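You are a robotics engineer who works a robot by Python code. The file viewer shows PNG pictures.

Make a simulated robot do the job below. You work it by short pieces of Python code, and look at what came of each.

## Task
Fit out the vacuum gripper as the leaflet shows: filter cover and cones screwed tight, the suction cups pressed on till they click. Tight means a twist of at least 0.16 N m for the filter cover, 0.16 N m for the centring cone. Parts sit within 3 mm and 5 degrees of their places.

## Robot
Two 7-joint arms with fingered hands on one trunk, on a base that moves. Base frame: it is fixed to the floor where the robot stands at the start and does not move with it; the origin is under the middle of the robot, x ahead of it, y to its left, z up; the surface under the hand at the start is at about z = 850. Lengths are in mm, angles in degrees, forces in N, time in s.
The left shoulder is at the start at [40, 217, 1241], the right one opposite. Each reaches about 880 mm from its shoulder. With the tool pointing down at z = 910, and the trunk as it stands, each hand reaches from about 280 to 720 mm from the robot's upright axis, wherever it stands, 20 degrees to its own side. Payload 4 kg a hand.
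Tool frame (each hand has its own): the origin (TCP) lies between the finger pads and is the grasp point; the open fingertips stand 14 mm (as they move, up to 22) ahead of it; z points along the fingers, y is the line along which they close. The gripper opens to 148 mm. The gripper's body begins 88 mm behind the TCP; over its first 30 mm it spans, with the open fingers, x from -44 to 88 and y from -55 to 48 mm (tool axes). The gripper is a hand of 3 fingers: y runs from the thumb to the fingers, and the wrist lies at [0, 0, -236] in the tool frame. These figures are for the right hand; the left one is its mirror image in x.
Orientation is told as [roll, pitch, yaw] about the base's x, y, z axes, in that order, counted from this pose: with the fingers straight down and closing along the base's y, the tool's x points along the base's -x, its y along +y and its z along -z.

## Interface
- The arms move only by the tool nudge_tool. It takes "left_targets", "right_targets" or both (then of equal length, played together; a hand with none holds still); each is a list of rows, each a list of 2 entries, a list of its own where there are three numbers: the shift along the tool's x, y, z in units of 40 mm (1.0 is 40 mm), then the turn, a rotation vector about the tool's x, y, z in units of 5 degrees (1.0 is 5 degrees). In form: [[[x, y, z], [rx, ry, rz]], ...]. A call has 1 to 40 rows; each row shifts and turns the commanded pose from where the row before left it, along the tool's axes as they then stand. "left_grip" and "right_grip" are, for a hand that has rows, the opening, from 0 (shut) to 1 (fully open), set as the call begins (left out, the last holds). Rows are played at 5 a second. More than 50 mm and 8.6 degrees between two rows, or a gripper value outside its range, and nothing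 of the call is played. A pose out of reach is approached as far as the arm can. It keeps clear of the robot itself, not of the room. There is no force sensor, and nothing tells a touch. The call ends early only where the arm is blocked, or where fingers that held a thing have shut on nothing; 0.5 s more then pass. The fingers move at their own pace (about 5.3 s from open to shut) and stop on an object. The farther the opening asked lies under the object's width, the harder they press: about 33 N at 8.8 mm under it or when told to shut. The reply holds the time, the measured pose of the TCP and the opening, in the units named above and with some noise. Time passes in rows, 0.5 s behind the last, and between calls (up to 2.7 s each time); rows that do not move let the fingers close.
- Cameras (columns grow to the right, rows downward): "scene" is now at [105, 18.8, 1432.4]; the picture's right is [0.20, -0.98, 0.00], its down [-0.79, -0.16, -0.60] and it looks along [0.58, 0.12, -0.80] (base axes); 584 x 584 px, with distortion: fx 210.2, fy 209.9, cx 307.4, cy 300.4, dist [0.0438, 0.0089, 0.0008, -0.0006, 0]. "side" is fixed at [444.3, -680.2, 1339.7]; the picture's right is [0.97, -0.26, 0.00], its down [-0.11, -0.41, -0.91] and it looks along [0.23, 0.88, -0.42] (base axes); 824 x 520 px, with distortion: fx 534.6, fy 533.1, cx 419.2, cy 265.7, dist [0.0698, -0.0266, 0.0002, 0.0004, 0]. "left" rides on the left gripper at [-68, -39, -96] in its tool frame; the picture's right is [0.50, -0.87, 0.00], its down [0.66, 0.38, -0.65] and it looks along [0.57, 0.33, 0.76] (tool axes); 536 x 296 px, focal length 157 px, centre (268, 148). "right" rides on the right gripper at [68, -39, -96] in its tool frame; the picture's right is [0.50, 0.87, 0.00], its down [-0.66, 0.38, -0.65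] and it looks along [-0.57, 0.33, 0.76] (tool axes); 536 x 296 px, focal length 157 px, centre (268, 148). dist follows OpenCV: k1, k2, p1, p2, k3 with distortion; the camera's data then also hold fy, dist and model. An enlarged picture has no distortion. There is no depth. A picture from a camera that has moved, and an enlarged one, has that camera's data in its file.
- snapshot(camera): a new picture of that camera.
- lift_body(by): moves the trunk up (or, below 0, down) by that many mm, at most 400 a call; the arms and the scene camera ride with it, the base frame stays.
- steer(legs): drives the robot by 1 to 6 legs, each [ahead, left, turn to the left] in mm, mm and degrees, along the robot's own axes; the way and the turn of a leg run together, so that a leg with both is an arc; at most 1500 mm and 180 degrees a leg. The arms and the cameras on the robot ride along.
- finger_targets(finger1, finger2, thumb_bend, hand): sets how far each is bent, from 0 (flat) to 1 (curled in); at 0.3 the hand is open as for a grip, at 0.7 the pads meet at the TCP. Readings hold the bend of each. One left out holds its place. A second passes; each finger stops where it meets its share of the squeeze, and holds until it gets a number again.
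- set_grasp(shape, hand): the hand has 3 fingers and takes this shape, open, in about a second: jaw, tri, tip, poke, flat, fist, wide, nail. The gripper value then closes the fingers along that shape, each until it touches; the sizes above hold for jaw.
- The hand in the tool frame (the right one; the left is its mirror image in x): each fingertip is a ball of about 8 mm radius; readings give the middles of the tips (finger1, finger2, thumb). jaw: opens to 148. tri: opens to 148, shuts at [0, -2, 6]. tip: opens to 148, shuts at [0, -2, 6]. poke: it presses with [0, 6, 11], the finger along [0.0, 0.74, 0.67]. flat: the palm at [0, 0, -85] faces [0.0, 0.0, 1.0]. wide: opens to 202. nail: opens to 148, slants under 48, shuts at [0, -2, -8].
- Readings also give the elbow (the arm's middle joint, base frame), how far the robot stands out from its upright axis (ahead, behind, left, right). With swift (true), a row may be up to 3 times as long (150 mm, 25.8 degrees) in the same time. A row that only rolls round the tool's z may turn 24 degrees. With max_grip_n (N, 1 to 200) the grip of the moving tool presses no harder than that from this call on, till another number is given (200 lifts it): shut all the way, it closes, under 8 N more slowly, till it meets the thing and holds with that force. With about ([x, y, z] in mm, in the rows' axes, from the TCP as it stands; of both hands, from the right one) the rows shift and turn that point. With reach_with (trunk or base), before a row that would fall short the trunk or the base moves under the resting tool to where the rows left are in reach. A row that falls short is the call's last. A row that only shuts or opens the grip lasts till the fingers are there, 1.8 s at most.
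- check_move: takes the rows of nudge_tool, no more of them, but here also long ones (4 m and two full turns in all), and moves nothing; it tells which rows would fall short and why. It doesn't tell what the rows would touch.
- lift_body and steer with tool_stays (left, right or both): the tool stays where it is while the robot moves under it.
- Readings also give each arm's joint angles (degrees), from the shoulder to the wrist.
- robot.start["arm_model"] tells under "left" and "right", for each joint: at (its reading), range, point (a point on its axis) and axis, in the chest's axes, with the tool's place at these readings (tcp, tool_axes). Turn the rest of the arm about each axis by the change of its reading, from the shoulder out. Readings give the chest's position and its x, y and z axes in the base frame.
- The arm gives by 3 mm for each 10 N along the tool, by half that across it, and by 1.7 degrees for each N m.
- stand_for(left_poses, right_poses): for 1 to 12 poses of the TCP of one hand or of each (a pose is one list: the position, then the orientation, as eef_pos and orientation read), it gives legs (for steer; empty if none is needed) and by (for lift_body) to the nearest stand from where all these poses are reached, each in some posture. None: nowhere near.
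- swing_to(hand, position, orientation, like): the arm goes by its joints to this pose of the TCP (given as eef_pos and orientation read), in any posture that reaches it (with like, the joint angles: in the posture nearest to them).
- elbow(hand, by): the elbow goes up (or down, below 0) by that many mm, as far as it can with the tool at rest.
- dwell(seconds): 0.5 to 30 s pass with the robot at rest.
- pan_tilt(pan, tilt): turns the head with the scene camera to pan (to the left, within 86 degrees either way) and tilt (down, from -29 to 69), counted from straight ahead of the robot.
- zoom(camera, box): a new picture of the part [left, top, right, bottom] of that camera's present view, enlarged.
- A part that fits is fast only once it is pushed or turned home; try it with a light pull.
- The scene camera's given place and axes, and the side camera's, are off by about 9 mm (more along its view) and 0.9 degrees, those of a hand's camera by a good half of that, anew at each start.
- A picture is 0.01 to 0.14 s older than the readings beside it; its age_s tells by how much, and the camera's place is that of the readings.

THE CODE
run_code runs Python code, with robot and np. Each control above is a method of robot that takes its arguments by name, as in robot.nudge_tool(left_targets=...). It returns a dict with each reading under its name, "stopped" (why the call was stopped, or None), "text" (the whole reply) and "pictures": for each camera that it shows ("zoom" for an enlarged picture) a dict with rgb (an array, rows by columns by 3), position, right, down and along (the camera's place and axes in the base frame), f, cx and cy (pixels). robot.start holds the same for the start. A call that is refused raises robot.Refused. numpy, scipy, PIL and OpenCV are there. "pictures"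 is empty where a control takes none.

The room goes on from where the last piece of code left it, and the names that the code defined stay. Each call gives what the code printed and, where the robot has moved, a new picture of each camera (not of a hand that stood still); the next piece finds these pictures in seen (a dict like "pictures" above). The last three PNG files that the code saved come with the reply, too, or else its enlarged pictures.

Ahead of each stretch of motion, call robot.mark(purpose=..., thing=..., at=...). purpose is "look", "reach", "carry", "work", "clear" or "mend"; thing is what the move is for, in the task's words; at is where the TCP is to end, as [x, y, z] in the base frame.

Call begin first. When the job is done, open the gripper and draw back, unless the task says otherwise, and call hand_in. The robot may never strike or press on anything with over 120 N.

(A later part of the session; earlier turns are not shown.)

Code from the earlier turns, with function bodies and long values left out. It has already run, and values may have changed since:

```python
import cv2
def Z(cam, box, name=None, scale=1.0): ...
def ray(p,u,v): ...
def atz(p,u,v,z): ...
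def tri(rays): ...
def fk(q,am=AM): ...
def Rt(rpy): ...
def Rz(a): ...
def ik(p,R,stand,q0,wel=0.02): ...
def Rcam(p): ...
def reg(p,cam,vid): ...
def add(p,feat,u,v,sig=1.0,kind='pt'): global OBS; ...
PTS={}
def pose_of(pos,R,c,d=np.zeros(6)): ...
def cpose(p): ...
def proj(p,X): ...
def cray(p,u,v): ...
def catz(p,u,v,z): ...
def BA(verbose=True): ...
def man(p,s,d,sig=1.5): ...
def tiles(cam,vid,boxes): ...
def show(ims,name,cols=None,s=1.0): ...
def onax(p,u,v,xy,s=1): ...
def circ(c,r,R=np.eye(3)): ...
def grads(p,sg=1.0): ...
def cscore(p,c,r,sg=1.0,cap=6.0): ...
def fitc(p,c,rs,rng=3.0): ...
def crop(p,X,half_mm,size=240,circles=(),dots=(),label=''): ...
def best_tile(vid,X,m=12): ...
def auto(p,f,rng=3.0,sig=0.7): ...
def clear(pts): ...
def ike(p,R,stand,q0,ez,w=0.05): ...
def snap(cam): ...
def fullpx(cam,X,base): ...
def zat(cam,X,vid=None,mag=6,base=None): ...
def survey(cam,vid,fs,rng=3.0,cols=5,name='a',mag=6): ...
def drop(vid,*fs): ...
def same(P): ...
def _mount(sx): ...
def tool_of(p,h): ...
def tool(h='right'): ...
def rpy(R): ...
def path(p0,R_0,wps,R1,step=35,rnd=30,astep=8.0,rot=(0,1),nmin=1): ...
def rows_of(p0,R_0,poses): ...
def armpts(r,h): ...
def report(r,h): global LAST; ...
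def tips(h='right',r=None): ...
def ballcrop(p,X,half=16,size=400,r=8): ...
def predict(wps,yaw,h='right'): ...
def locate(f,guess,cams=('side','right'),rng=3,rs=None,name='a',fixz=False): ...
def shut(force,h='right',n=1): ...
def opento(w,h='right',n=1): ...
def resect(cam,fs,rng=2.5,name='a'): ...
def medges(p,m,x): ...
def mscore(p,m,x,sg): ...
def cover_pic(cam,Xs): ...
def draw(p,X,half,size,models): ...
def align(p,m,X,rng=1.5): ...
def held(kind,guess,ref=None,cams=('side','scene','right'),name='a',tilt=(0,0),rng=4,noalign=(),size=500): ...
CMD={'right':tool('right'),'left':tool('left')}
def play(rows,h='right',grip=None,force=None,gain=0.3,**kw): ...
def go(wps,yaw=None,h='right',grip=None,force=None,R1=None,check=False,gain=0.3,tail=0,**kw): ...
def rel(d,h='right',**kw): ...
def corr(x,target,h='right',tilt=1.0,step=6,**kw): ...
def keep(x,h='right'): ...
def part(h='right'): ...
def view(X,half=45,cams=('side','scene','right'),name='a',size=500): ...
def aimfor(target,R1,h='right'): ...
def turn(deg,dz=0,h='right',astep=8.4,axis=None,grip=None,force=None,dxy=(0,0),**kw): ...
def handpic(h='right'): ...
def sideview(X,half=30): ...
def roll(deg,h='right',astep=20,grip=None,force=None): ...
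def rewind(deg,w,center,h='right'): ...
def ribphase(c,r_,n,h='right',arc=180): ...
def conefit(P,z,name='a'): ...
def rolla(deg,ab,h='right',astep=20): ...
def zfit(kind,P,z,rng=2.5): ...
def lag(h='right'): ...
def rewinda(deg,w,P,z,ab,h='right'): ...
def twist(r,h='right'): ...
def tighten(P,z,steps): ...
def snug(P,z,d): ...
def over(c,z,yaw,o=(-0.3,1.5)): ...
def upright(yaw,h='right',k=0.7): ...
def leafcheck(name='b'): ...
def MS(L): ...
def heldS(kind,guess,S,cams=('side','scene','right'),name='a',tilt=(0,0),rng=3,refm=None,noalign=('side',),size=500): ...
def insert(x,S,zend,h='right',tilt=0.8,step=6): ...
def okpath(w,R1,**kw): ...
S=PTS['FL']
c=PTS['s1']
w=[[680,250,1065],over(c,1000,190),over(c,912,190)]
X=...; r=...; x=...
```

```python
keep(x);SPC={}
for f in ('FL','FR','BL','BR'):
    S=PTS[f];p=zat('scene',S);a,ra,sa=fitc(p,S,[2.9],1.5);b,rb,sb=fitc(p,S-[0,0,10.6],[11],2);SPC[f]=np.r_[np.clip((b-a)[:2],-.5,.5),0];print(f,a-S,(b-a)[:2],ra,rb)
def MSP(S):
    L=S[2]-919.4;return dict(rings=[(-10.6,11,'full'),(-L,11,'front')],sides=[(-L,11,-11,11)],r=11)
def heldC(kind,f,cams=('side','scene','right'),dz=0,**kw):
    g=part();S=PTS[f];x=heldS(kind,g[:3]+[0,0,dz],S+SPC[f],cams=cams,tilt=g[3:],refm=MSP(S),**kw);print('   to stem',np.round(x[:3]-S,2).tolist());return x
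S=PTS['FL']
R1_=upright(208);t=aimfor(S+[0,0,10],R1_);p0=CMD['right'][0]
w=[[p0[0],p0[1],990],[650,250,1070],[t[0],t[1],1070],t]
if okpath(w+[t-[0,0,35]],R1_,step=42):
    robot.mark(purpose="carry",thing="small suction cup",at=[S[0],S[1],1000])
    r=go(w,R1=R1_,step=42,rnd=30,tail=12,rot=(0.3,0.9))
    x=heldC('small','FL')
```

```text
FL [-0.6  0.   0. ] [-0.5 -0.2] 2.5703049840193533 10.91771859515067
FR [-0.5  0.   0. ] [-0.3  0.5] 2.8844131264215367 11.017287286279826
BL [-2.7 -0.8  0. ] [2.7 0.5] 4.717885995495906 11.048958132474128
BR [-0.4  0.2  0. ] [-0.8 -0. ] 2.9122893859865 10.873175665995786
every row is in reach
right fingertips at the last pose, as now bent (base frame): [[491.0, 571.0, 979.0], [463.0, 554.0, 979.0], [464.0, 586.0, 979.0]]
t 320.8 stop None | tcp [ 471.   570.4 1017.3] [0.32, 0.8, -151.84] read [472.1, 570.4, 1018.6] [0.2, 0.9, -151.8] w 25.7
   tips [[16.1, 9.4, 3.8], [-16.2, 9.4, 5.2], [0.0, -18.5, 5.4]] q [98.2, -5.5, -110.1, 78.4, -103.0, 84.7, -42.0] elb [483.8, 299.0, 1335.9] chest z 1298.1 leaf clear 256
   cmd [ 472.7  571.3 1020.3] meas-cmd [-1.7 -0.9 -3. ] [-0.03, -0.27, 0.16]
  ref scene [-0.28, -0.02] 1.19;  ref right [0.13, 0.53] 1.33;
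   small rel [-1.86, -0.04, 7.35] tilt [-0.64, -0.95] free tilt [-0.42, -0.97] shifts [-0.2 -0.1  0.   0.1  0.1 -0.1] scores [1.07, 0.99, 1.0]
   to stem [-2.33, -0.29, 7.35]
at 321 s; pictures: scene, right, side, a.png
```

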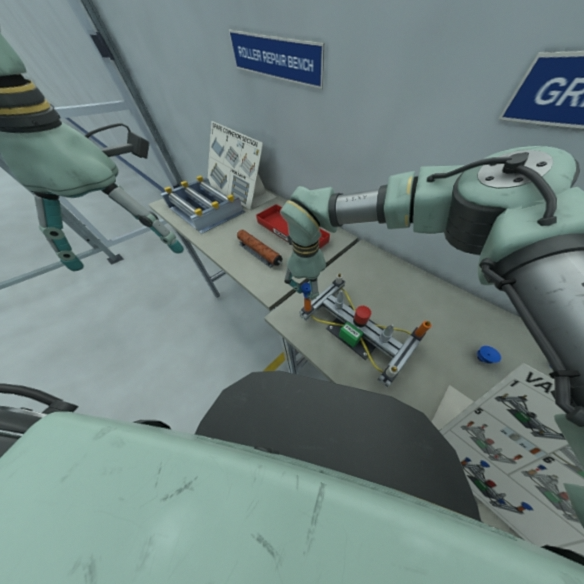

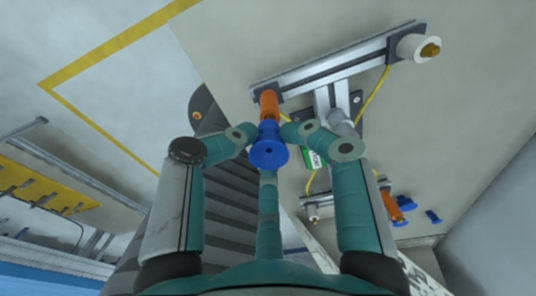

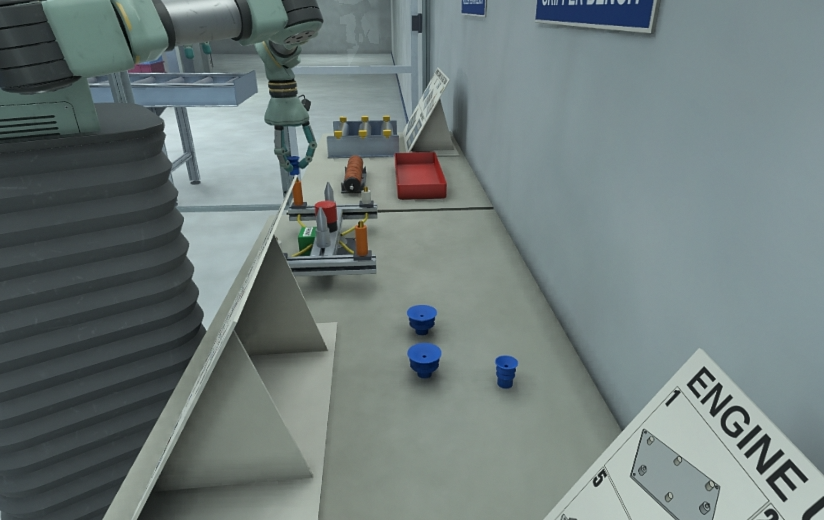

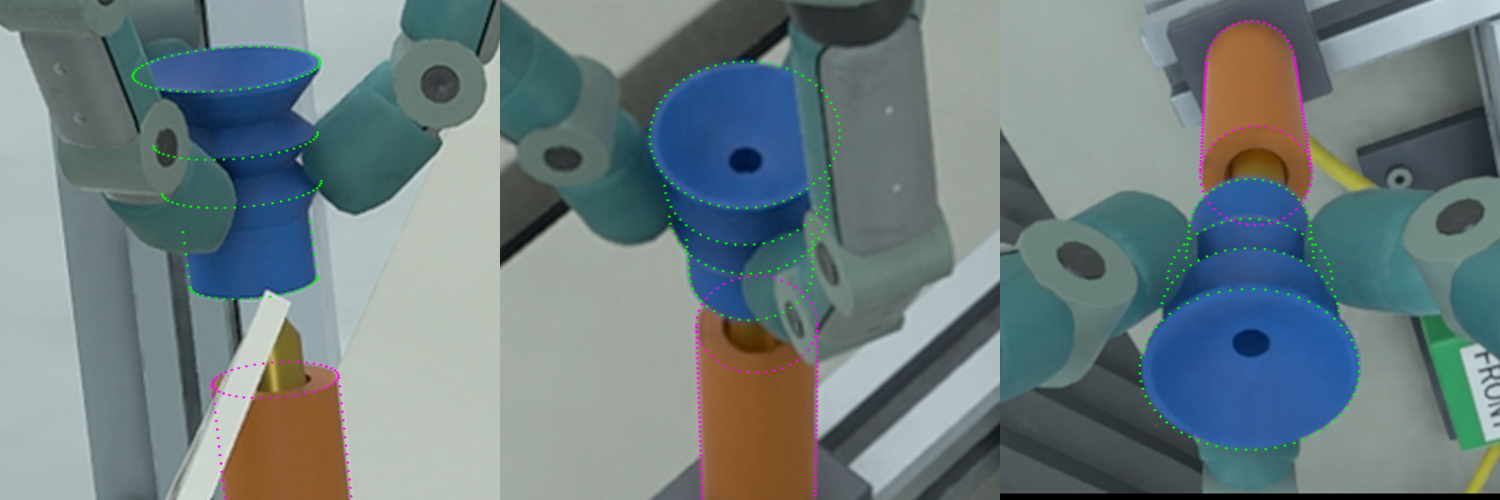

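```python
SPC['BL']=np.array([0.4,-0.3,0])
r=corr(x,S+[0,0,1.0],tilt=0.9,step=4);x=heldC('small','FL',name='b',rng=2)
if np.linalg.norm((x[:3]-S)[:2])<1.5:
    robot.mark(purpose="work",thing="small suction cup",at=[S[0],S[1],1000])
    keep(x);p0=CMD['right'][0];d=S-x[:3]
    r=go([p0+[d[0],d[1],-2],p0+[d[0],d[1],d[2]-12]],step=3,rnd=1,gain=0);print(part()[:3]-S)
    x=heldC('small','FL',dz=3,rng=2,noalign=('side',),cams=('side','scene'))
```

```text
t 321.6 stop None | tcp [ 473.   570.8 1009.5] [-0.5, 0.22, -151.82] read [474.3, 570.7, 1011.8] [-0.4, 0.3, -152.0] w 25.7
   tips [[16.6, 10.3, 4.7], [-16.2, 9.4, 5.2], [0.0, -18.5, 5.4]] q [97.2, -5.1, -110.1, 77.6, -102.7, 84.1, -42.8] elb [486.8, 298.5, 1332.0] chest z 1298.1 leaf clear 251
   cmd [ 474.9  571.2 1013.1] meas-cmd [-1.9 -0.3 -3.5] [0.05, -0.17, 0.14]
  ref scene [-0.15, 0.15] 1.21;  ref right [-0.03, -0.32] 1.36;
   small rel [-0.2, 0.31, 0.58] tilt [-0.42, -0.17] free tilt [-0.26, -0.01] shifts [-0.5 -0.1 -0.   0.1  0.1 -0.2] scores [0.98, 1.07, 0.91]
   to stem [-0.67, 0.06, 0.58]
t 323.3 stop None | tcp [ 475.4  571.4 1002.2] [-0.33, 0.08, -151.87] read [476.0, 570.8, 1001.4] [-0.4, 0.2, -152.0] w 25.7
   tips [[16.6, 10.3, 4.7], [-16.2, 9.4, 5.2], [0.0, -18.5, 5.4]] q [96.0, -5.4, -110.6, 76.7, -103.0, 83.5, -43.1] elb [486.5, 299.2, 1325.9] chest z 1298.1 leaf clear 248
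   cmd [ 475.6  571.1 1000.5] meas-cmd [-0.2  0.3  1.7] [-0.15, -0.13, 0.09]
[  0.   0. -12.]
  ref scene [-0.4, -0.14] 1.12;
   small rel [0.25, -0.13, -9.28] tilt [-0.24, 0.34] free tilt [-0.27, 0.35] shifts [ 0. -0.  0.  0.] scores [1.04, 1.09]
   to stem [-0.22, -0.38, -9.28]
at 323 s; pictures: scene, right, side, b.png, a.png
```

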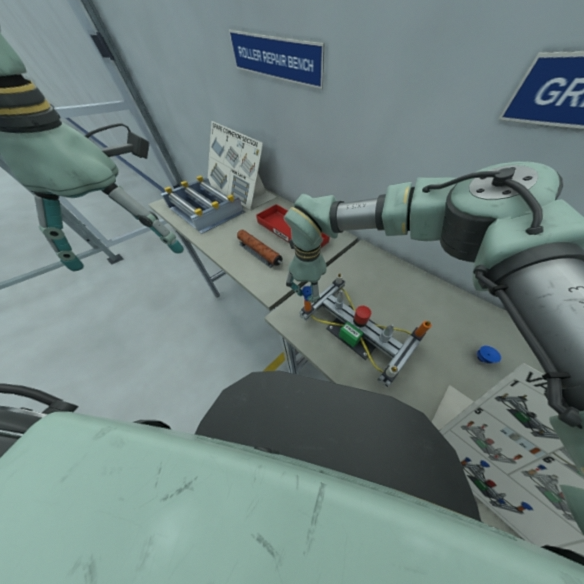

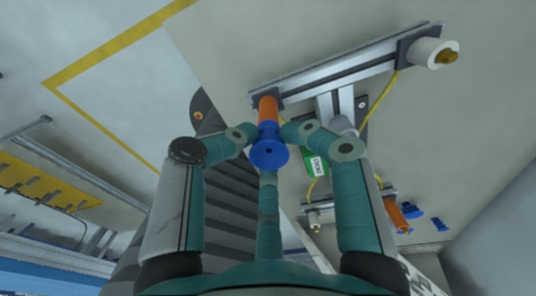

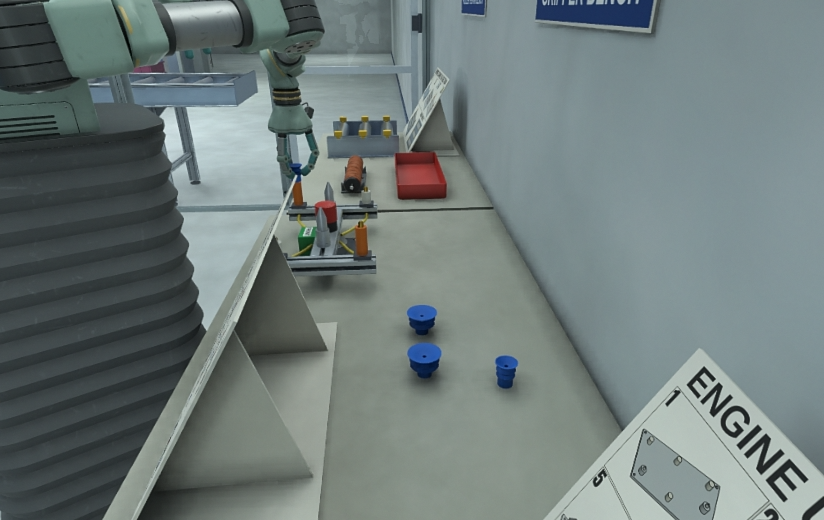

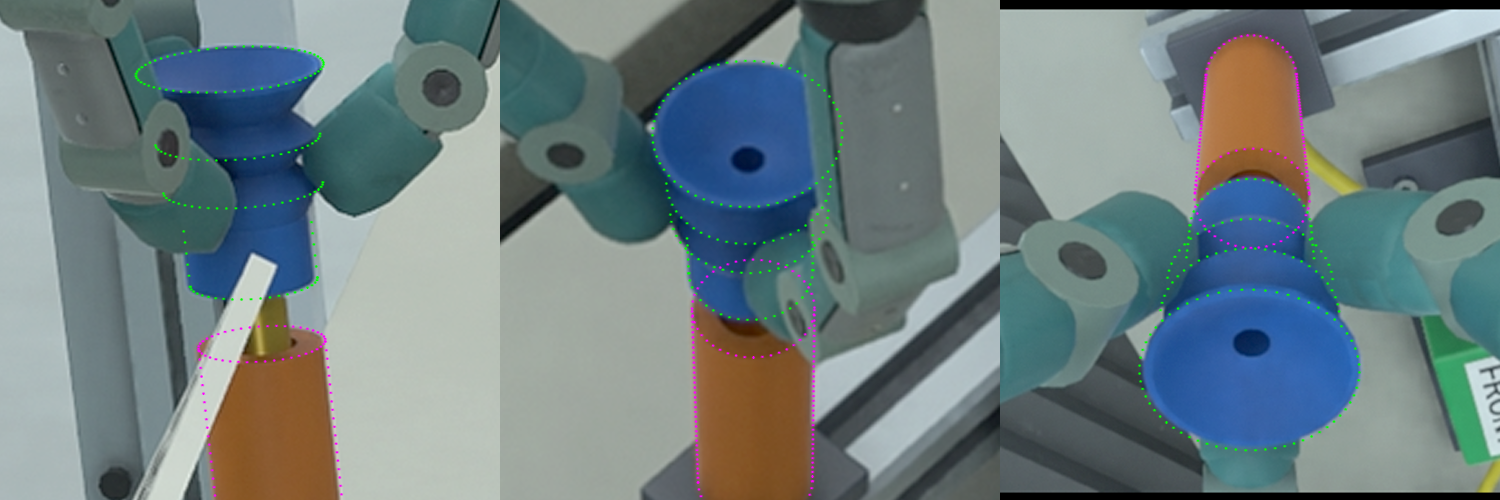

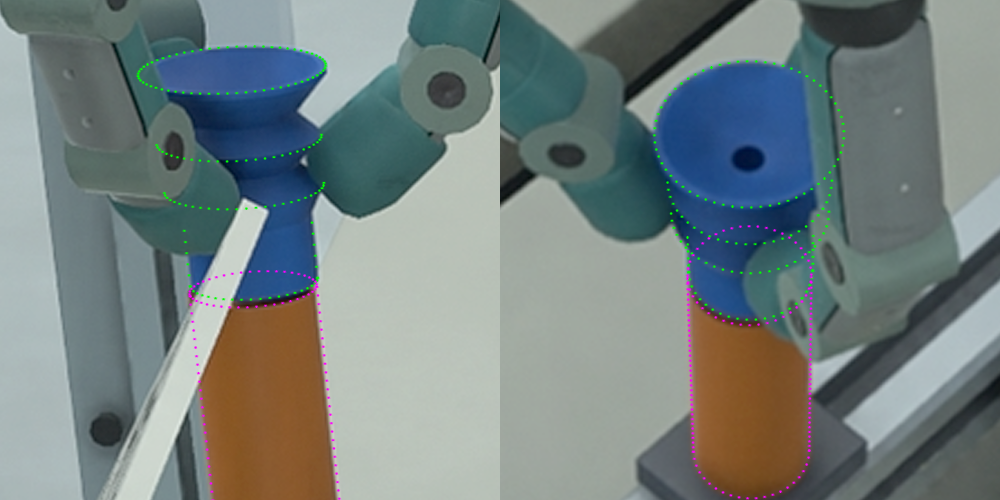

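```python
def cupz(kind,f,cams=('side','scene'),name='a'):
    S=PTS[f];x=heldS(kind,S-[0,0,10],S+SPC[f],cams=cams,refm=MSP(S),rng=1,name=name);print('   cup z rel %.2f, commanded %.2f'%(x[2]-S[2],part()[2]-S[2]));return x
r=rel([0,0,-5],step=2,gain=0);x=cupz('small','FL')
```

```text
t 324.3 stop None | tcp [473.  571.3 998.6] [-0.42, 0.18, -151.92] read [473.4, 570.6, 999.0] [-0.5, 0.3, -152.0] w 25.3
   tips [[16.6, 10.3, 4.7], [-16.0, 9.8, 5.0], [0.0, -18.3, 4.9]] q [95.8, -5.5, -110.7, 76.4, -103.1, 83.3, -43.1] elb [483.4, 300.2, 1324.0] chest z 1297.8 leaf clear 246
   cmd [475.6 571.1 995.5] meas-cmd [-2.6  0.2  3.1] [-0.03, -0.18, 0.04]
  ref scene [-0.4, -0.07] 1.12;
   small rel [0.07, -0.24, -10.46] tilt [-0.43, 0.02] free tilt [-0.47, -0.04] shifts [-0.  0.  0. -0.] scores [1.01, 1.07]
   cup z rel -10.46, commanded -17.00
at 324 s; pictures: scene, side, a.png
```

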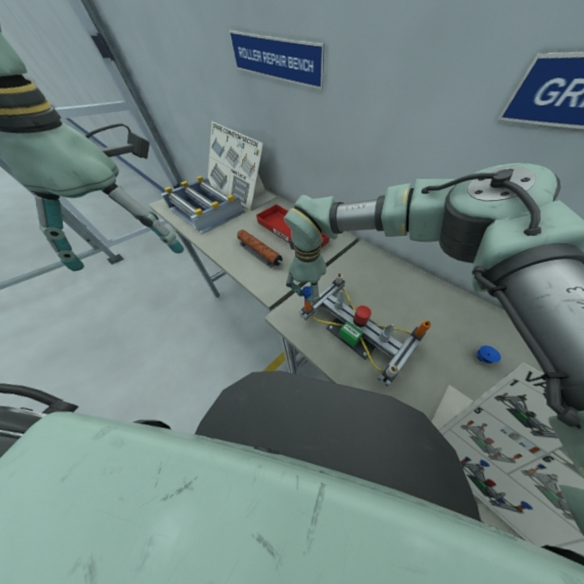

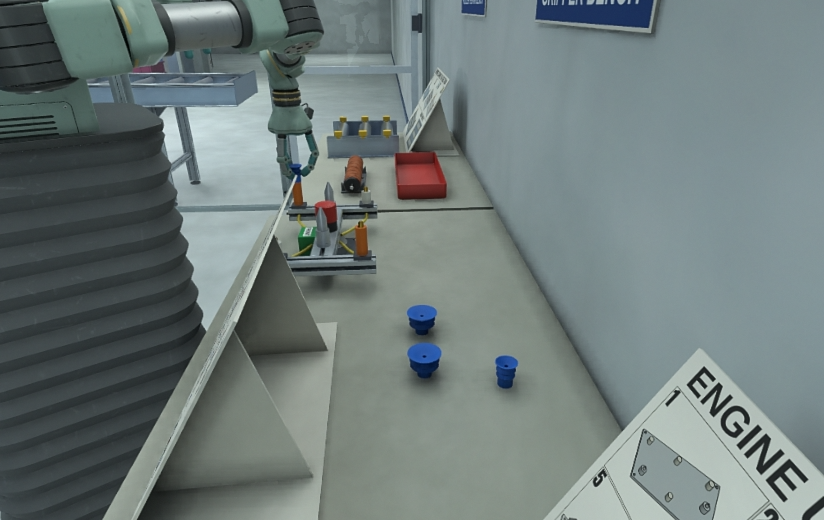

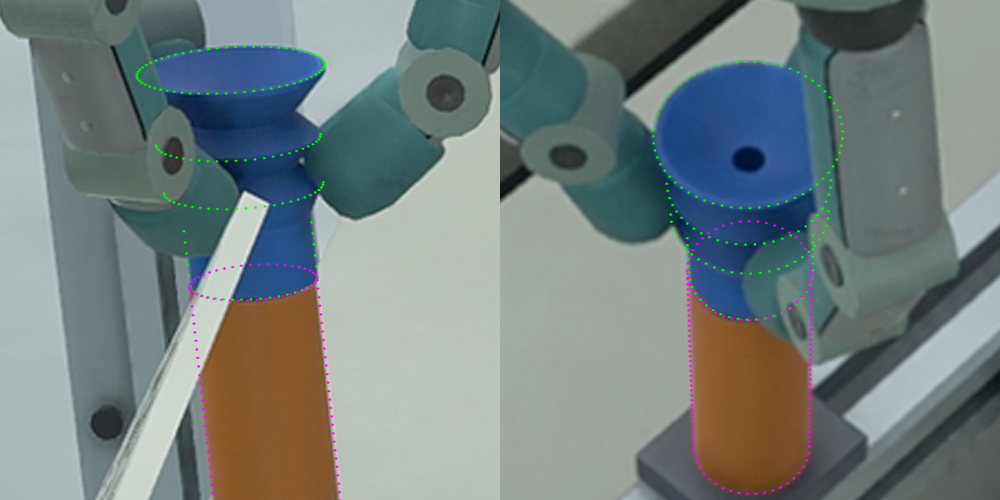

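```python
r=rel([0,0,8.5],step=3,gain=0);x=cupz('small','FL')
```

```text
t 325.6 stop None | tcp [ 475.2  570.  1000.1] [-0.45, -0.03, -151.83] read [474.6, 570.8, 1000.5] [-0.4, 0.0, -151.9] w 24.6
   tips [[16.6, 10.3, 4.7], [-15.7, 9.1, 5.0], [0.0, -18.3, 4.9]] q [96.1, -5.3, -110.6, 77.2, -103.0, 83.4, -42.7] elb [486.2, 298.0, 1325.6] chest z 1297.6 leaf clear 247
   cmd [ 475.6  571.1 1004. ] meas-cmd [-0.4 -1.1 -3.8] [-0.11, 0.03, 0.12]
  ref scene [-0.36, -0.08] 1.13;
   small rel [0.09, -0.34, -10.41] tilt [-0.6, -0.17] free tilt [-0.55, -0.16] shifts [ 0.  -0.   0.1  0. ] scores [1.0, 1.1]
   cup z rel -10.41, commanded -8.50
at 326 s; pictures: scene, side, a.png
```

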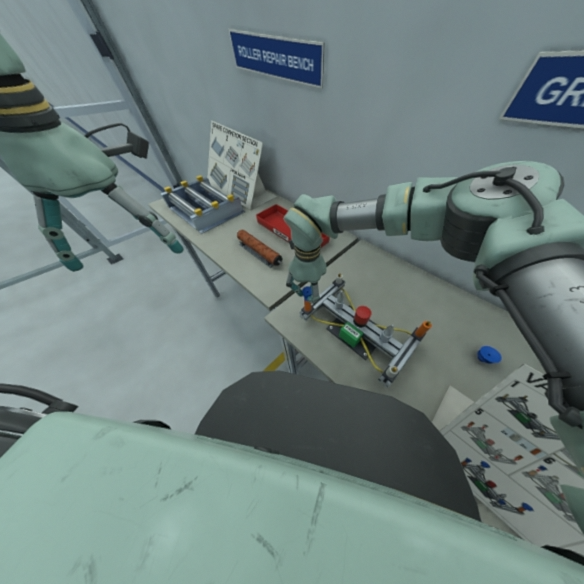

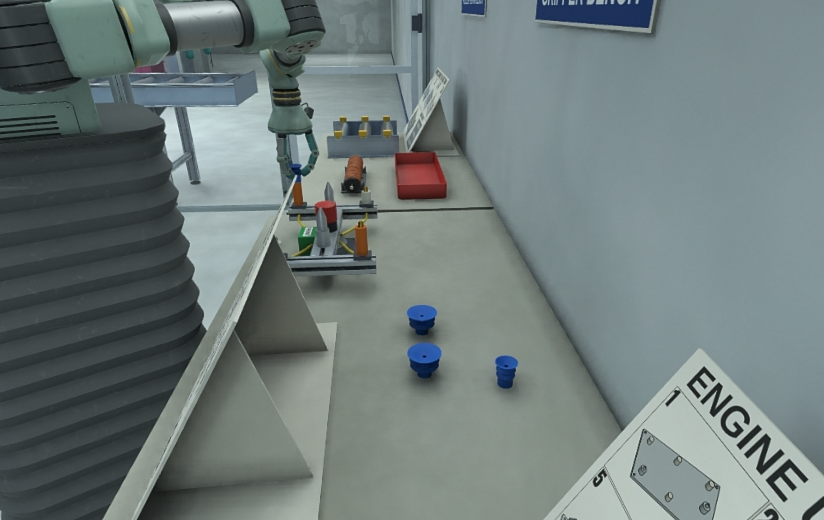

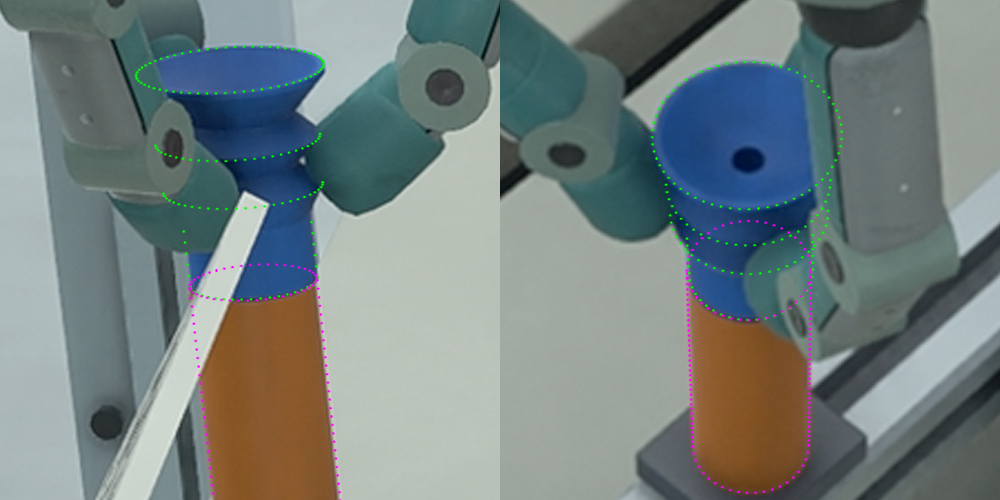

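```python
def release(w):
    X=tool()[0]+[0,0,110];a=zat('side',X);r=opento(w);b=zat('side',X);u,v=np.round(proj(a,X)).astype(int);k=a['f']/np.linalg.norm(X-cpose(a)[0]);h=int(35*k)
    A=cv2.cvtColor(a['rgb'].astype(np.uint8),cv2.COLOR_RGB2GRAY).astype(np.float32);B=cv2.cvtColor(b['rgb'].astype(np.uint8),cv2.COLOR_RGB2GRAY).astype(np.float32)
    T=A[v-int(8*k):v+int(22*k),u-h:u+h];M=cv2.matchTemplate(B[v-int(8*k)-20:v+int(22*k)+20,u-h-20:u+h+20],T,cv2.TM_CCOEFF_NORMED);_,s,_,l=cv2.minMaxLoc(M)
    up=(20-l[1]+b['cy']-a['cy'])/k;print('   hand sprang up %.1f mm (match %.2f)'%(up,s));return up
robot.mark(purpose="clear",thing="small suction cup",at=[S[0],S[1],1070])
up=release(48);x=cupz('small','FL',name='b')
c=PTS['s2']
if up>0.7:
    robot.mark(purpose="reach",thing="small suction cup",at=[c[0],c[1],876])
    r=go([[S[0],S[1],1080],[670,250,1075],over(c,1000,185),over(c,912,185)],185,step=42,rnd=30,tail=15,rot=(0.15,0.8))
    X=locate('s2',c,cams=('right','side'))
```

```text
t 326.9 stop None | tcp [ 474.2  570.6 1003. ] [-0.39, 0.02, -151.99] read [475.0, 570.8, 1003.9] [-0.4, 0.1, -151.9] w 48.1
   tips [[27.9, 16.5, 4.4], [-28.4, 15.8, 5.8], [0.6, -31.0, 5.7]] q [96.3, -5.3, -110.5, 77.1, -102.9, 83.6, -42.9] elb [483.5, 300.2, 1325.4] chest z 1297.6 leaf clear 247
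   cmd [ 475.6  571.1 1004. ] meas-cmd [-1.4 -0.5 -1. ] [-0.13, -0.04, -0.03]
   hand sprang up 3.6 mm (match 0.96)
  ref scene [-0.23, -0.15] 1.18;
   small rel [0.08, 0.13, -10.49] tilt [-0.08, -0.05] free tilt [-0.1, -0.06] shifts [ 0. -0. -0.  0.] scores [1.31, 1.33]
   cup z rel -10.49, commanded -8.50
t 333.3 stop None | tcp [ 721.1 -105.3  912.9] [0.16, 0.09, -175.15] read [720.9, -107.5, 912.9] [0.2, 0.2, -175.0] w 48.2
   tips [[27.9, 16.5, 4.4], [-28.4, 15.8, 5.8], [0.6, -31.0, 5.7]] q [84.9, 60.1, -118.9, 49.1, -89.8, 74.7, -111.2] elb [461.3, -100.3, 1265.7] chest z 1296.3 leaf clear 153
   cmd [ 720.9 -106.4  912. ] meas-cmd [0.2 1.2 0.9] [-0.15, -0.1, -0.15]
   right [ 720.8 -108.   887.2] r 16.0 s 1.43
   side [ 720.8 -108.   887.2] r 16.0 s 1.15
   s2 [ 720.8 -108.   887.2] [0.0, 0.0]
at 333 s; pictures: scene, right, side, b.png, a.png
```

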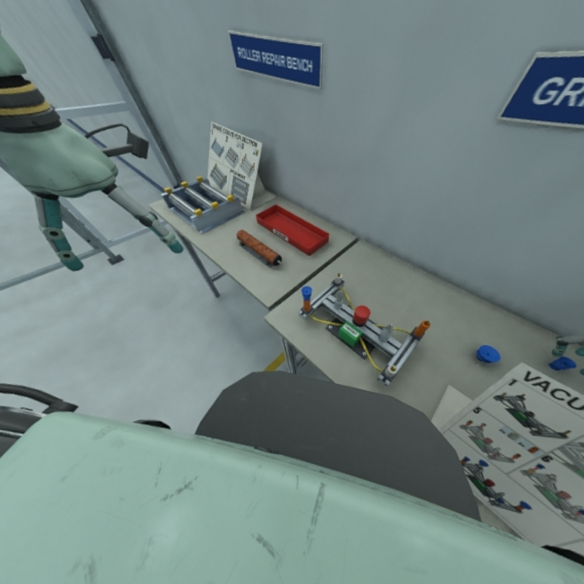

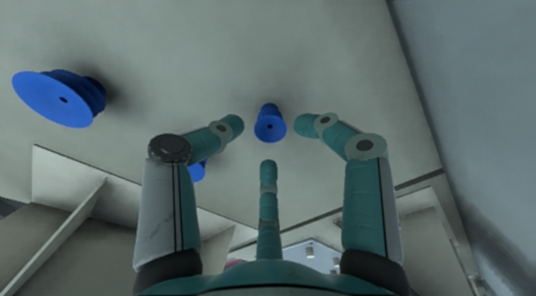

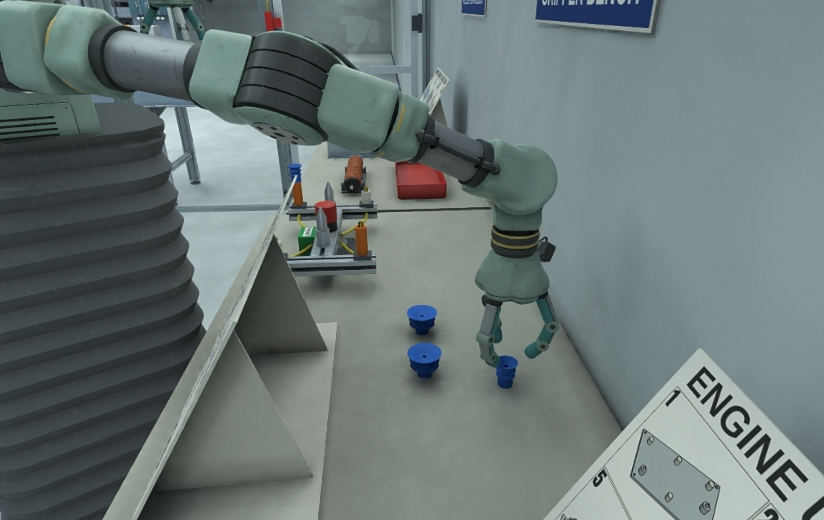

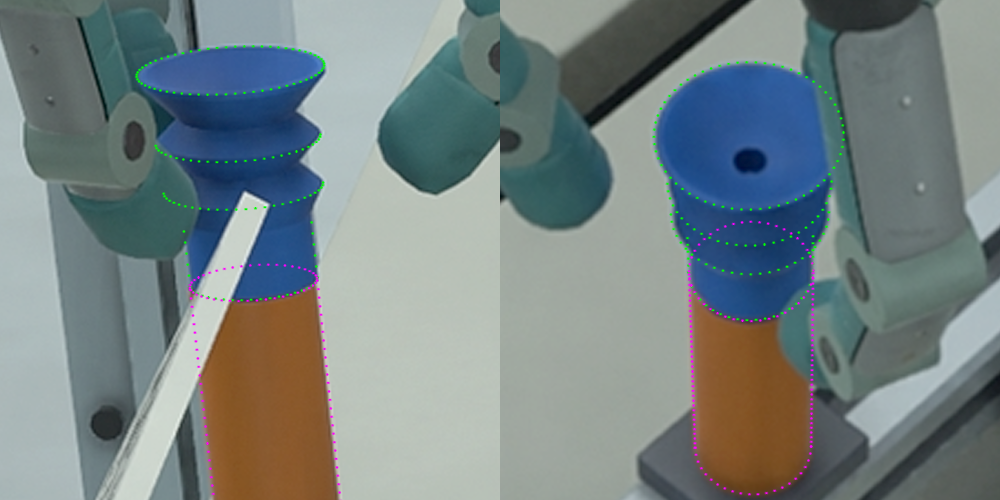

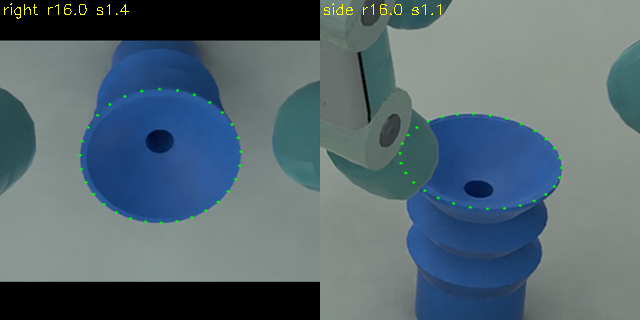

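```python
r=go([over(c,876.3,185,(-0.3,1.0))],185,step=10)
X=locate('s2',c,cams=('right','side'),name='b');S=PTS['FR']
if np.linalg.norm(X-c)<2.5 and not r['stopped']:
    r=shut(25)
    x=held('small',c-[0,0,38],None,rng=2,cams=('side','right'),name='c')
    if 22<r['right_gripper_width']<30 and np.abs(x[3:]).max()<4:
        x[3:]*=0.5;keep(x)
        R1_=upright(192);t=aimfor(S+[0,0,11],R1_);p0=CMD['right'][0]
        w=[[p0[0]-3,p0[1],980],[650,160,1055],[500,245,1052],[t[0],t[1],1035],t]
        if okpath(w+[t-[0,0,30]],R1_,step=40):
            robot.mark(purpose="carry",thing="small suction cup",at=[S[0],S[1],973])
            r=go(w,R1=R1_,step=40,rnd=30,tail=12,rot=(0.3,0.9))
            x=heldC('small','FR',cams=('scene','right'),size=600)
```

```text
t 334.9 stop None | tcp [ 721.  -106.7  875.4] [0.26, 0.03, -175.05] read [721.6, -107.0, 877.4] [0.2, 0.2, -175.0] w 48.2
   tips [[27.9, 16.5, 4.4], [-28.4, 15.8, 5.8], [0.6, -31.0, 5.7]] q [78.1, 57.2, -116.5, 43.0, -85.9, 71.4, -113.6] elb [466.1, -85.3, 1239.0] chest z 1296.3 leaf clear 130
   cmd [ 720.9 -106.9  876.3] meas-cmd [ 0.1  0.2 -0.9] [-0.25, -0.05, -0.05]
   right [ 721.4 -108.4  887.2] r 15.9 s 1.31
   side [ 720.8 -108.   887.2] r 16.0 s 1.34
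   s2 [ 721.  -108.3  887.2] [0.3, 0.3]
t 336.9 stop None | tcp [ 721.  -106.8  875.4] [0.27, 0.05, -175.07] read [721.6, -107.1, 877.4] [0.2, 0.2, -175.0] w 23.9
   tips [[18.0, 10.1, 5.7], [-17.6, 10.3, 4.8], [-0.1, -15.9, 5.1]] q [78.1, 57.2, -116.5, 43.1, -86.0, 71.4, -113.6] elb [466.1, -85.3, 1239.0] chest z 1296.3 leaf clear 130
   cmd [ 721.  -106.9  876. ] meas-cmd [ 0.1  0.1 -0.6] [-0.19, -0.06, -0.06]
   small bottom [721.21, -108.9, 850.75] tilt [0.36, 0.46] scores [1.04, 0.82] 
every row is in reach
right fingertips at the last pose, as now bent (base frame): [[436.0, 271.0, 961.0], [402.0, 264.0, 961.0], [413.0, 293.0, 961.0]]
t 342.5 stop None | tcp [414.7 277.2 996. ] [0.15, -0.1, -167.88] read [415.1, 276.5, 995.8] [0.3, -0.1, -167.8] w 23.7
   tips [[17.2, 10.5, 5.0], [-17.6, 10.3, 4.8], [-0.1, -15.9, 5.1]] q [95.9, 37.6, -113.2, 138.0, -127.3, 87.5, -6.8] elb [521.5, 33.1, 1317.8] chest z 1298.0 leaf clear 162
   cmd [416.6 278.6 994.5] meas-cmd [-1.9 -1.4  1.5] [-0.02, 0.26, 0.12]
  ref scene [-0.08, 0.44] 1.42;  ref right [0.01, 0.36] 1.31;
   small rel [-1.09, -2.58, 12.31] tilt [-0.65, -0.82] free tilt [-0.19, -0.96] shifts [-0.5 -0.3 -0.  -0. ] scores [0.78, 1.06]
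   to stem [-1.36, -2.13, 12.31]
at 342 s; pictures: scene, right, side, b.png, c.png, a.png
```

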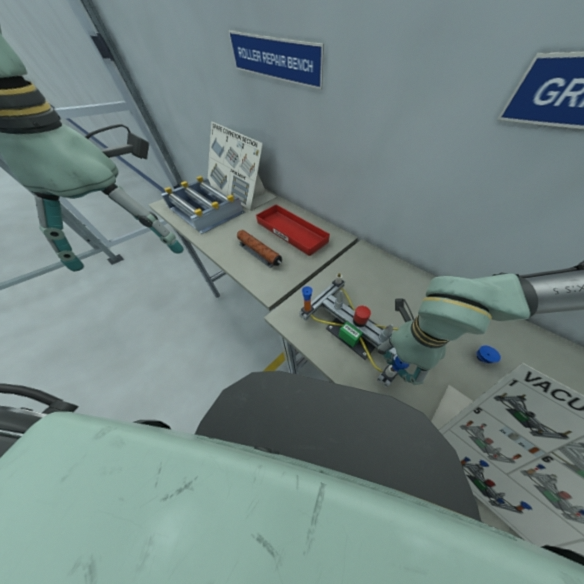

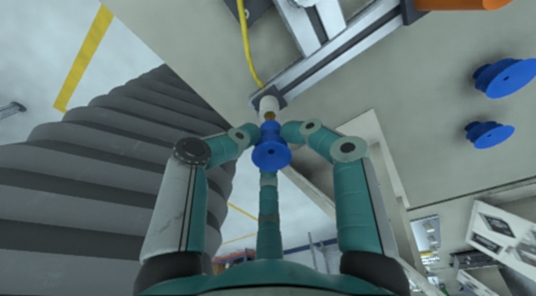

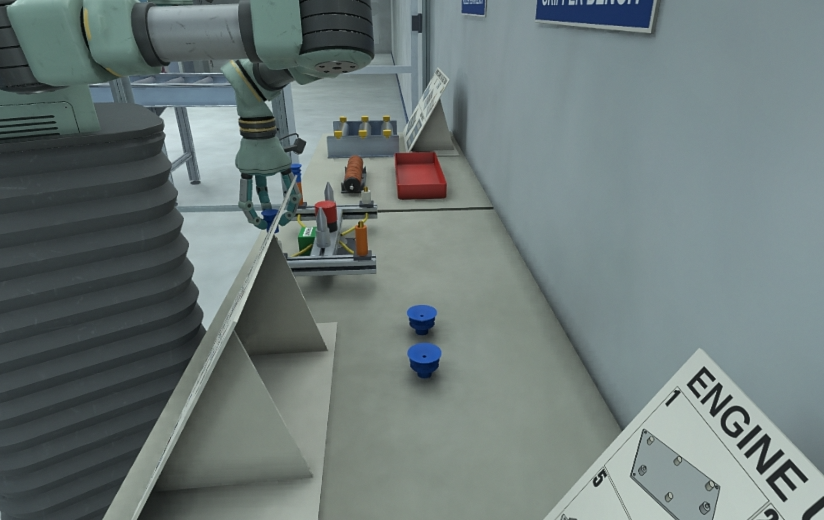

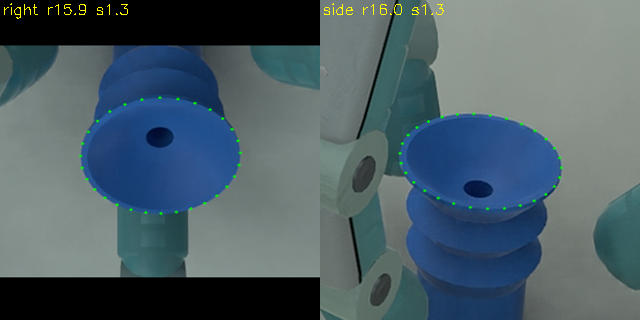

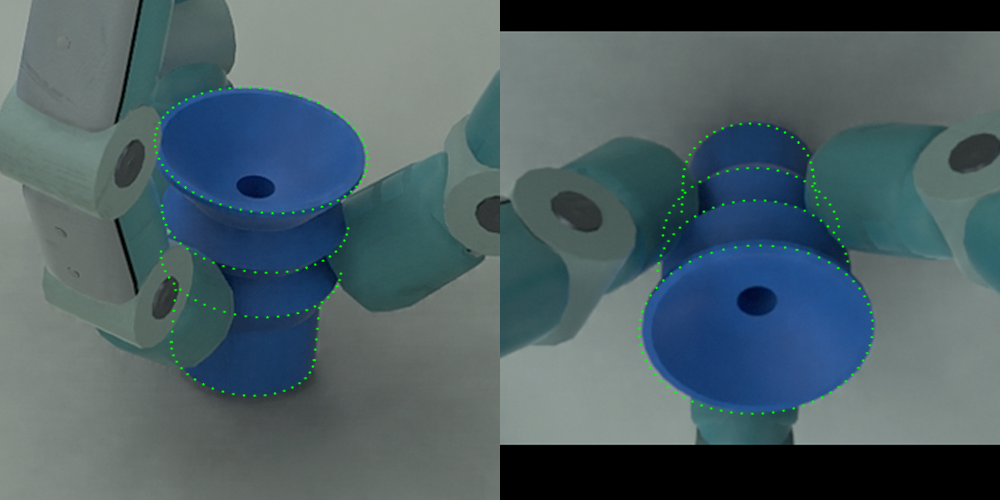

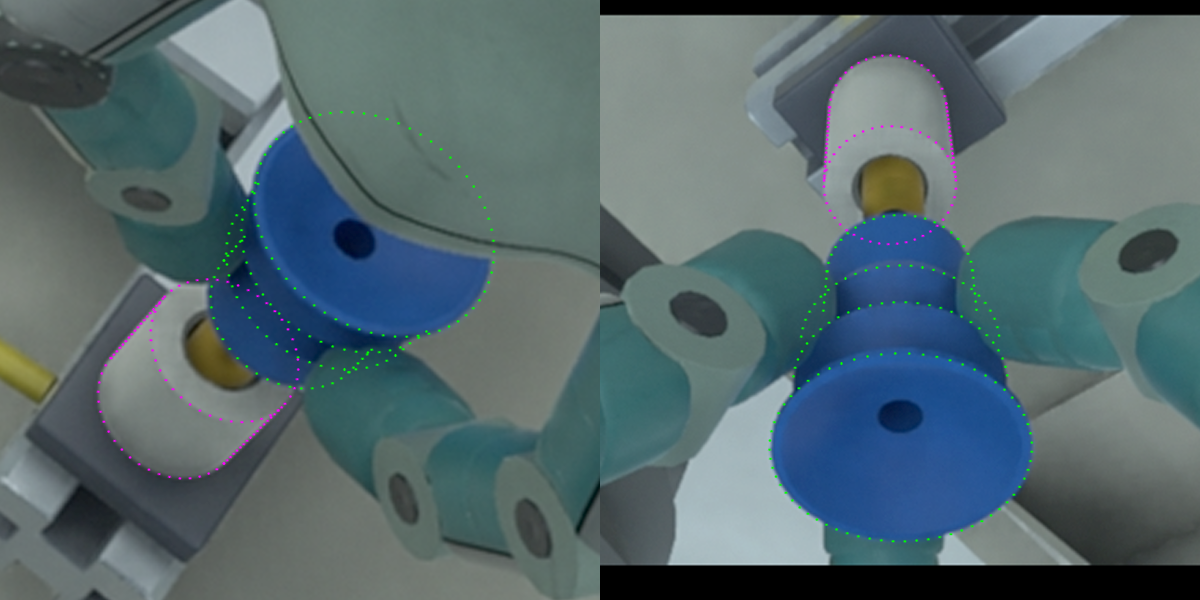

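```python
def presshome(kind,f,x,cams,thing,depth=17.0):
    S=PTS[f];r=corr(x,S+[0,0,1.2],tilt=0.8,step=5);x=heldC(kind,f,cams=cams,name='b',rng=2)
    if np.linalg.norm((x[:3]-S)[:2])>1.8: return x
    robot.mark(purpose="work",thing=thing,at=[S[0],S[1],S[2]+15])
    keep(x);p0=CMD['right'][0];d=S-x[:3]
    r=go([p0+[d[0],d[1],-2],p0+[d[0],d[1],d[2]-depth]],step=3,rnd=1,gain=0)
    return cupz(kind,f,cams=cams)
x=presshome('small','FR',x,('scene','right'),"small suction cup")
```

```text
t 343.6 stop None | tcp [417.1 278.5 982.7] [-0.23, -0.32, -167.85] read [418.1, 279.2, 984.1] [-0.2, -0.3, -167.8] w 23.7
   tips [[17.2, 10.5, 5.0], [-17.6, 10.3, 4.8], [-0.1, -15.9, 5.1]] q [94.3, 37.5, -113.8, 136.6, -128.5, 86.4, -7.0] elb [523.6, 35.3, 1309.0] chest z 1298.0 leaf clear 152
   cmd [417.7 280.3 983.9] meas-cmd [-0.6 -1.8 -1.1] [0.16, -0.29, 0.11]
  ref scene [-0.04, 0.24] 1.32;  ref right [0.62, 0.47] 1.26;
   small rel [1.21, -0.21, -0.68] tilt [-0.19, 0.08] free tilt [-0.15, -0.52] shifts [ 0.  -0.1  0.1  0.4] scores [0.8, 0.93]
   to stem [0.94, 0.25, -0.68]
t 345.6 stop None | tcp [415.5 279.  972.4] [-0.17, -0.31, -167.94] read [416.1, 278.9, 971.7] [-0.1, -0.3, -167.9] w 24.3
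   tips [[16.9, 10.1, 3.9], [-17.6, 10.3, 4.8], [-0.1, -15.9, 5.1]] q [92.7, 37.2, -114.7, 135.9, -130.4, 86.0, -6.5] elb [523.5, 33.7, 1299.4] chest z 1298.6 leaf clear 142
   cmd [416.8 280.  967.5] meas-cmd [-1.3 -1.1  4.8] [0.11, -0.32, 0.03]
  ref scene [-0.08, 0.22] 1.03;  ref right [-0.1, 1.21] 1.32;
   small rel [0.09, -0.08, -10.16] tilt [0.81, -0.21] free tilt [0.65, -0.37] shifts [-0.1 -0.1  0.1  0.1] scores [0.78, 1.03]
   cup z rel -10.16, commanded -17.00
at 346 s; pictures: scene, right, side, b.png, a.png
```

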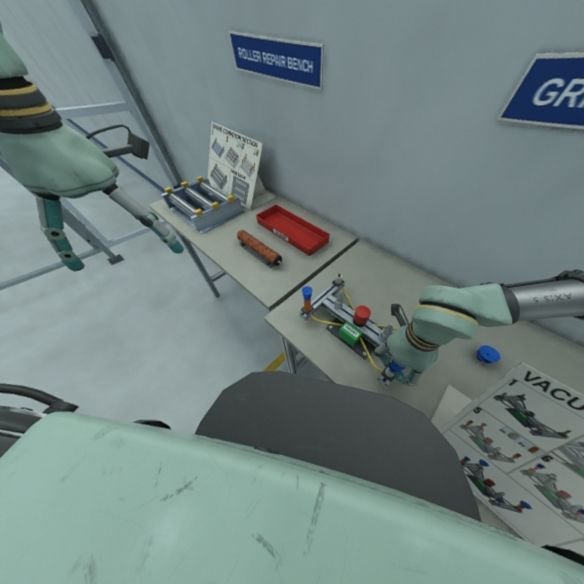

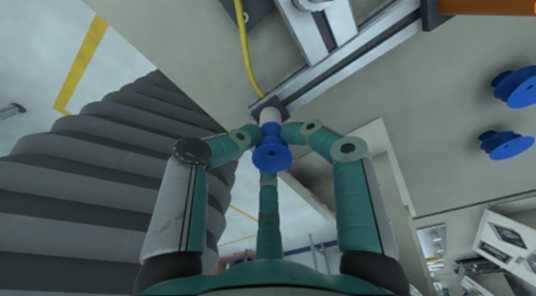

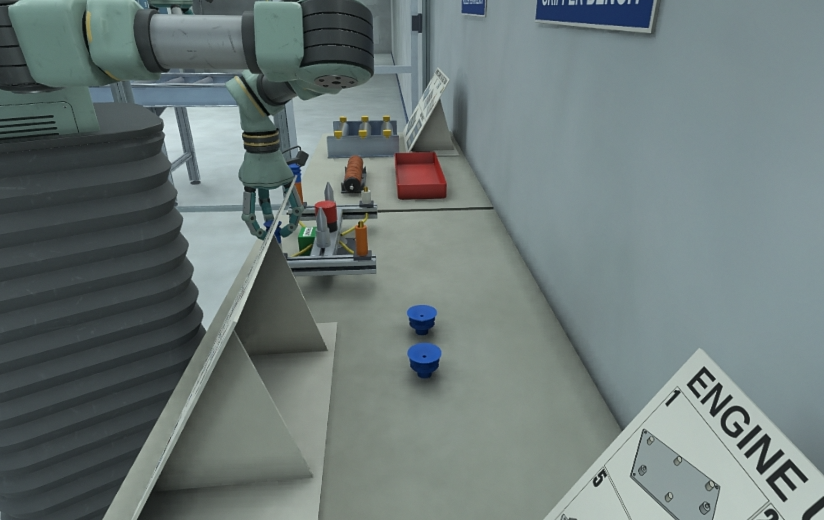

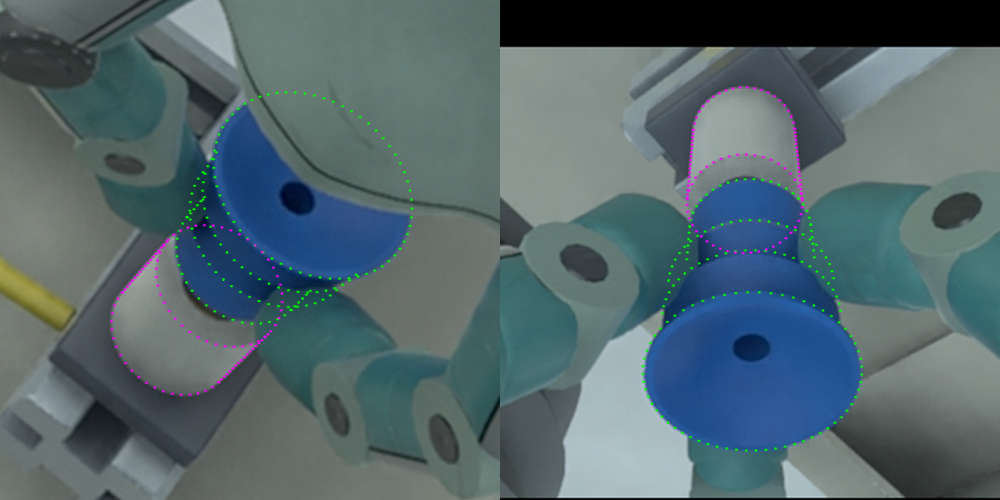

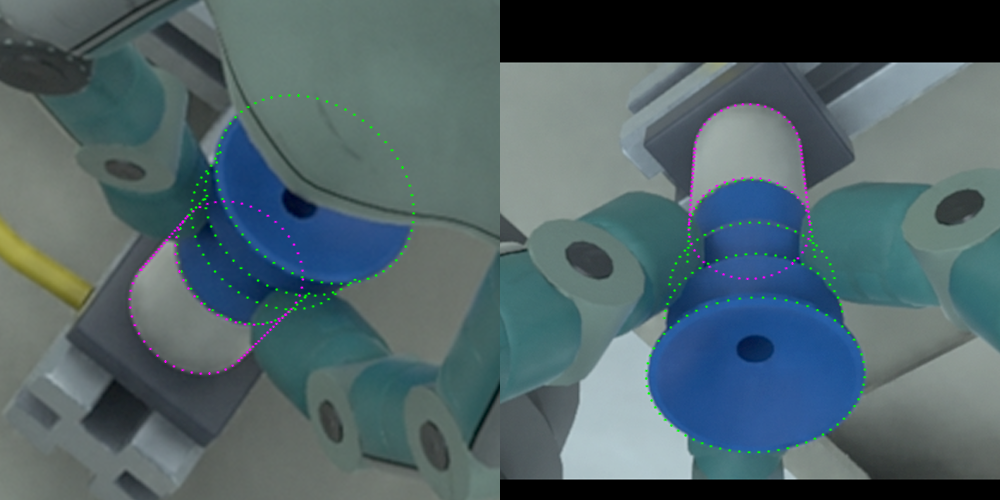

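```python
z0=x[2];r=rel([0,0,8.2],step=3,gain=0);x=cupz('small','FR',cams=('scene','right'),name='b')
if x[2]-z0<0.5:
    robot.mark(purpose="clear",thing="small suction cup",at=[S[0],S[1],1035])
    up=release(48)
    c=PTS['B1']
    if up>0.7:
        robot.mark(purpose="reach",thing="large suction cup",at=[c[0],c[1],876])
        w=[[S[0],S[1]+2,1040],[520,240,1050],[630,110,1030],over(c,980,192,(0,.5)),over(c,912,192,(0,.5))]
        if okpath(w,Rt([0,0,192]),step=36):
            r=go(w,192,step=36,rnd=22,tail=15,grip=68)
            X=locate('B1',c,cams=('right','side'))
```

```text
t 346.7 stop None | tcp [416.2 279.6 973. ] [-0.08, -0.51, -167.97] read [417.1, 278.0, 973.4] [-0.2, -0.5, -167.9] w 23.8
   tips [[16.9, 10.1, 3.9], [-16.4, 9.8, 5.0], [-0.1, -15.9, 5.1]] q [92.9, 37.2, -114.5, 136.1, -130.0, 86.2, -6.5] elb [524.3, 37.0, 1300.4] chest z 1297.4 leaf clear 142
   cmd [416.8 280.  975.7] meas-cmd [-0.6 -0.4 -2.8] [-0.02, -0.14, -0.01]
  ref scene [-0.19, 0.21] 1.07;  ref right [-0.33, 0.19] 1.33;
   small rel [0.05, -0.05, -10.25] tilt [0.6, -0.03] free tilt [0.64, -0.06] shifts [-0.  -0.1  0.  -0. ] scores [0.77, 1.01]
   cup z rel -10.25, commanded -8.80
t 347.8 stop None | tcp [416.8 280.5 975.5] [-0.14, -0.6, -167.97] read [418.1, 280.7, 977.5] [-0.2, -0.6, -167.9] w 50.0
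   tips [[28.9, 16.0, 4.9], [-27.3, 15.6, 5.8], [0.1, -30.4, 5.0]] q [93.2, 37.0, -114.2, 136.0, -129.4, 86.3, -6.7] elb [527.1, 36.3, 1305.1] chest z 1297.5 leaf clear 145
   cmd [416.8 280.  975.7] meas-cmd [ 0.   0.4 -0.2] [0.02, -0.03, -0.01]
   hand sprang up 3.8 mm (match 0.99)
every row is in reach
right fingertips at the last pose, as now bent (base frame): [[673.0, 46.0, 908.0], [618.0, 34.0, 907.0], [635.0, 86.0, 908.0]]
t 352.4 stop None | tcp [640.   56.9 911.3] [-0.06, -0.1, -167.91] read [641.1, 56.2, 911.8] [-0.1, 0.0, -167.8] w 66.5
   tips [[35.6, 21.1, 5.1], [-35.9, 20.1, 5.3], [0.0, -40.7, 6.3]] q [92.3, 61.9, -122.1, 91.1, -108.8, 70.0, -72.7] elb [456.5, -105.5, 1289.5] chest z 1296.4 leaf clear 160
   cmd [640.5  56.4 912. ] meas-cmd [-0.5  0.5 -0.7] [0.04, 0.11, 0.09]
   right [639.9  56.7 887.2] r 25.0 s 1.28
   side [640.7  55.9 887.2] r 24.9 s 1.27
   B1 [640.4  56.5 887.1] [0.5, 0.5]
at 352 s; pictures: scene, right, side, b.png, a.png
```

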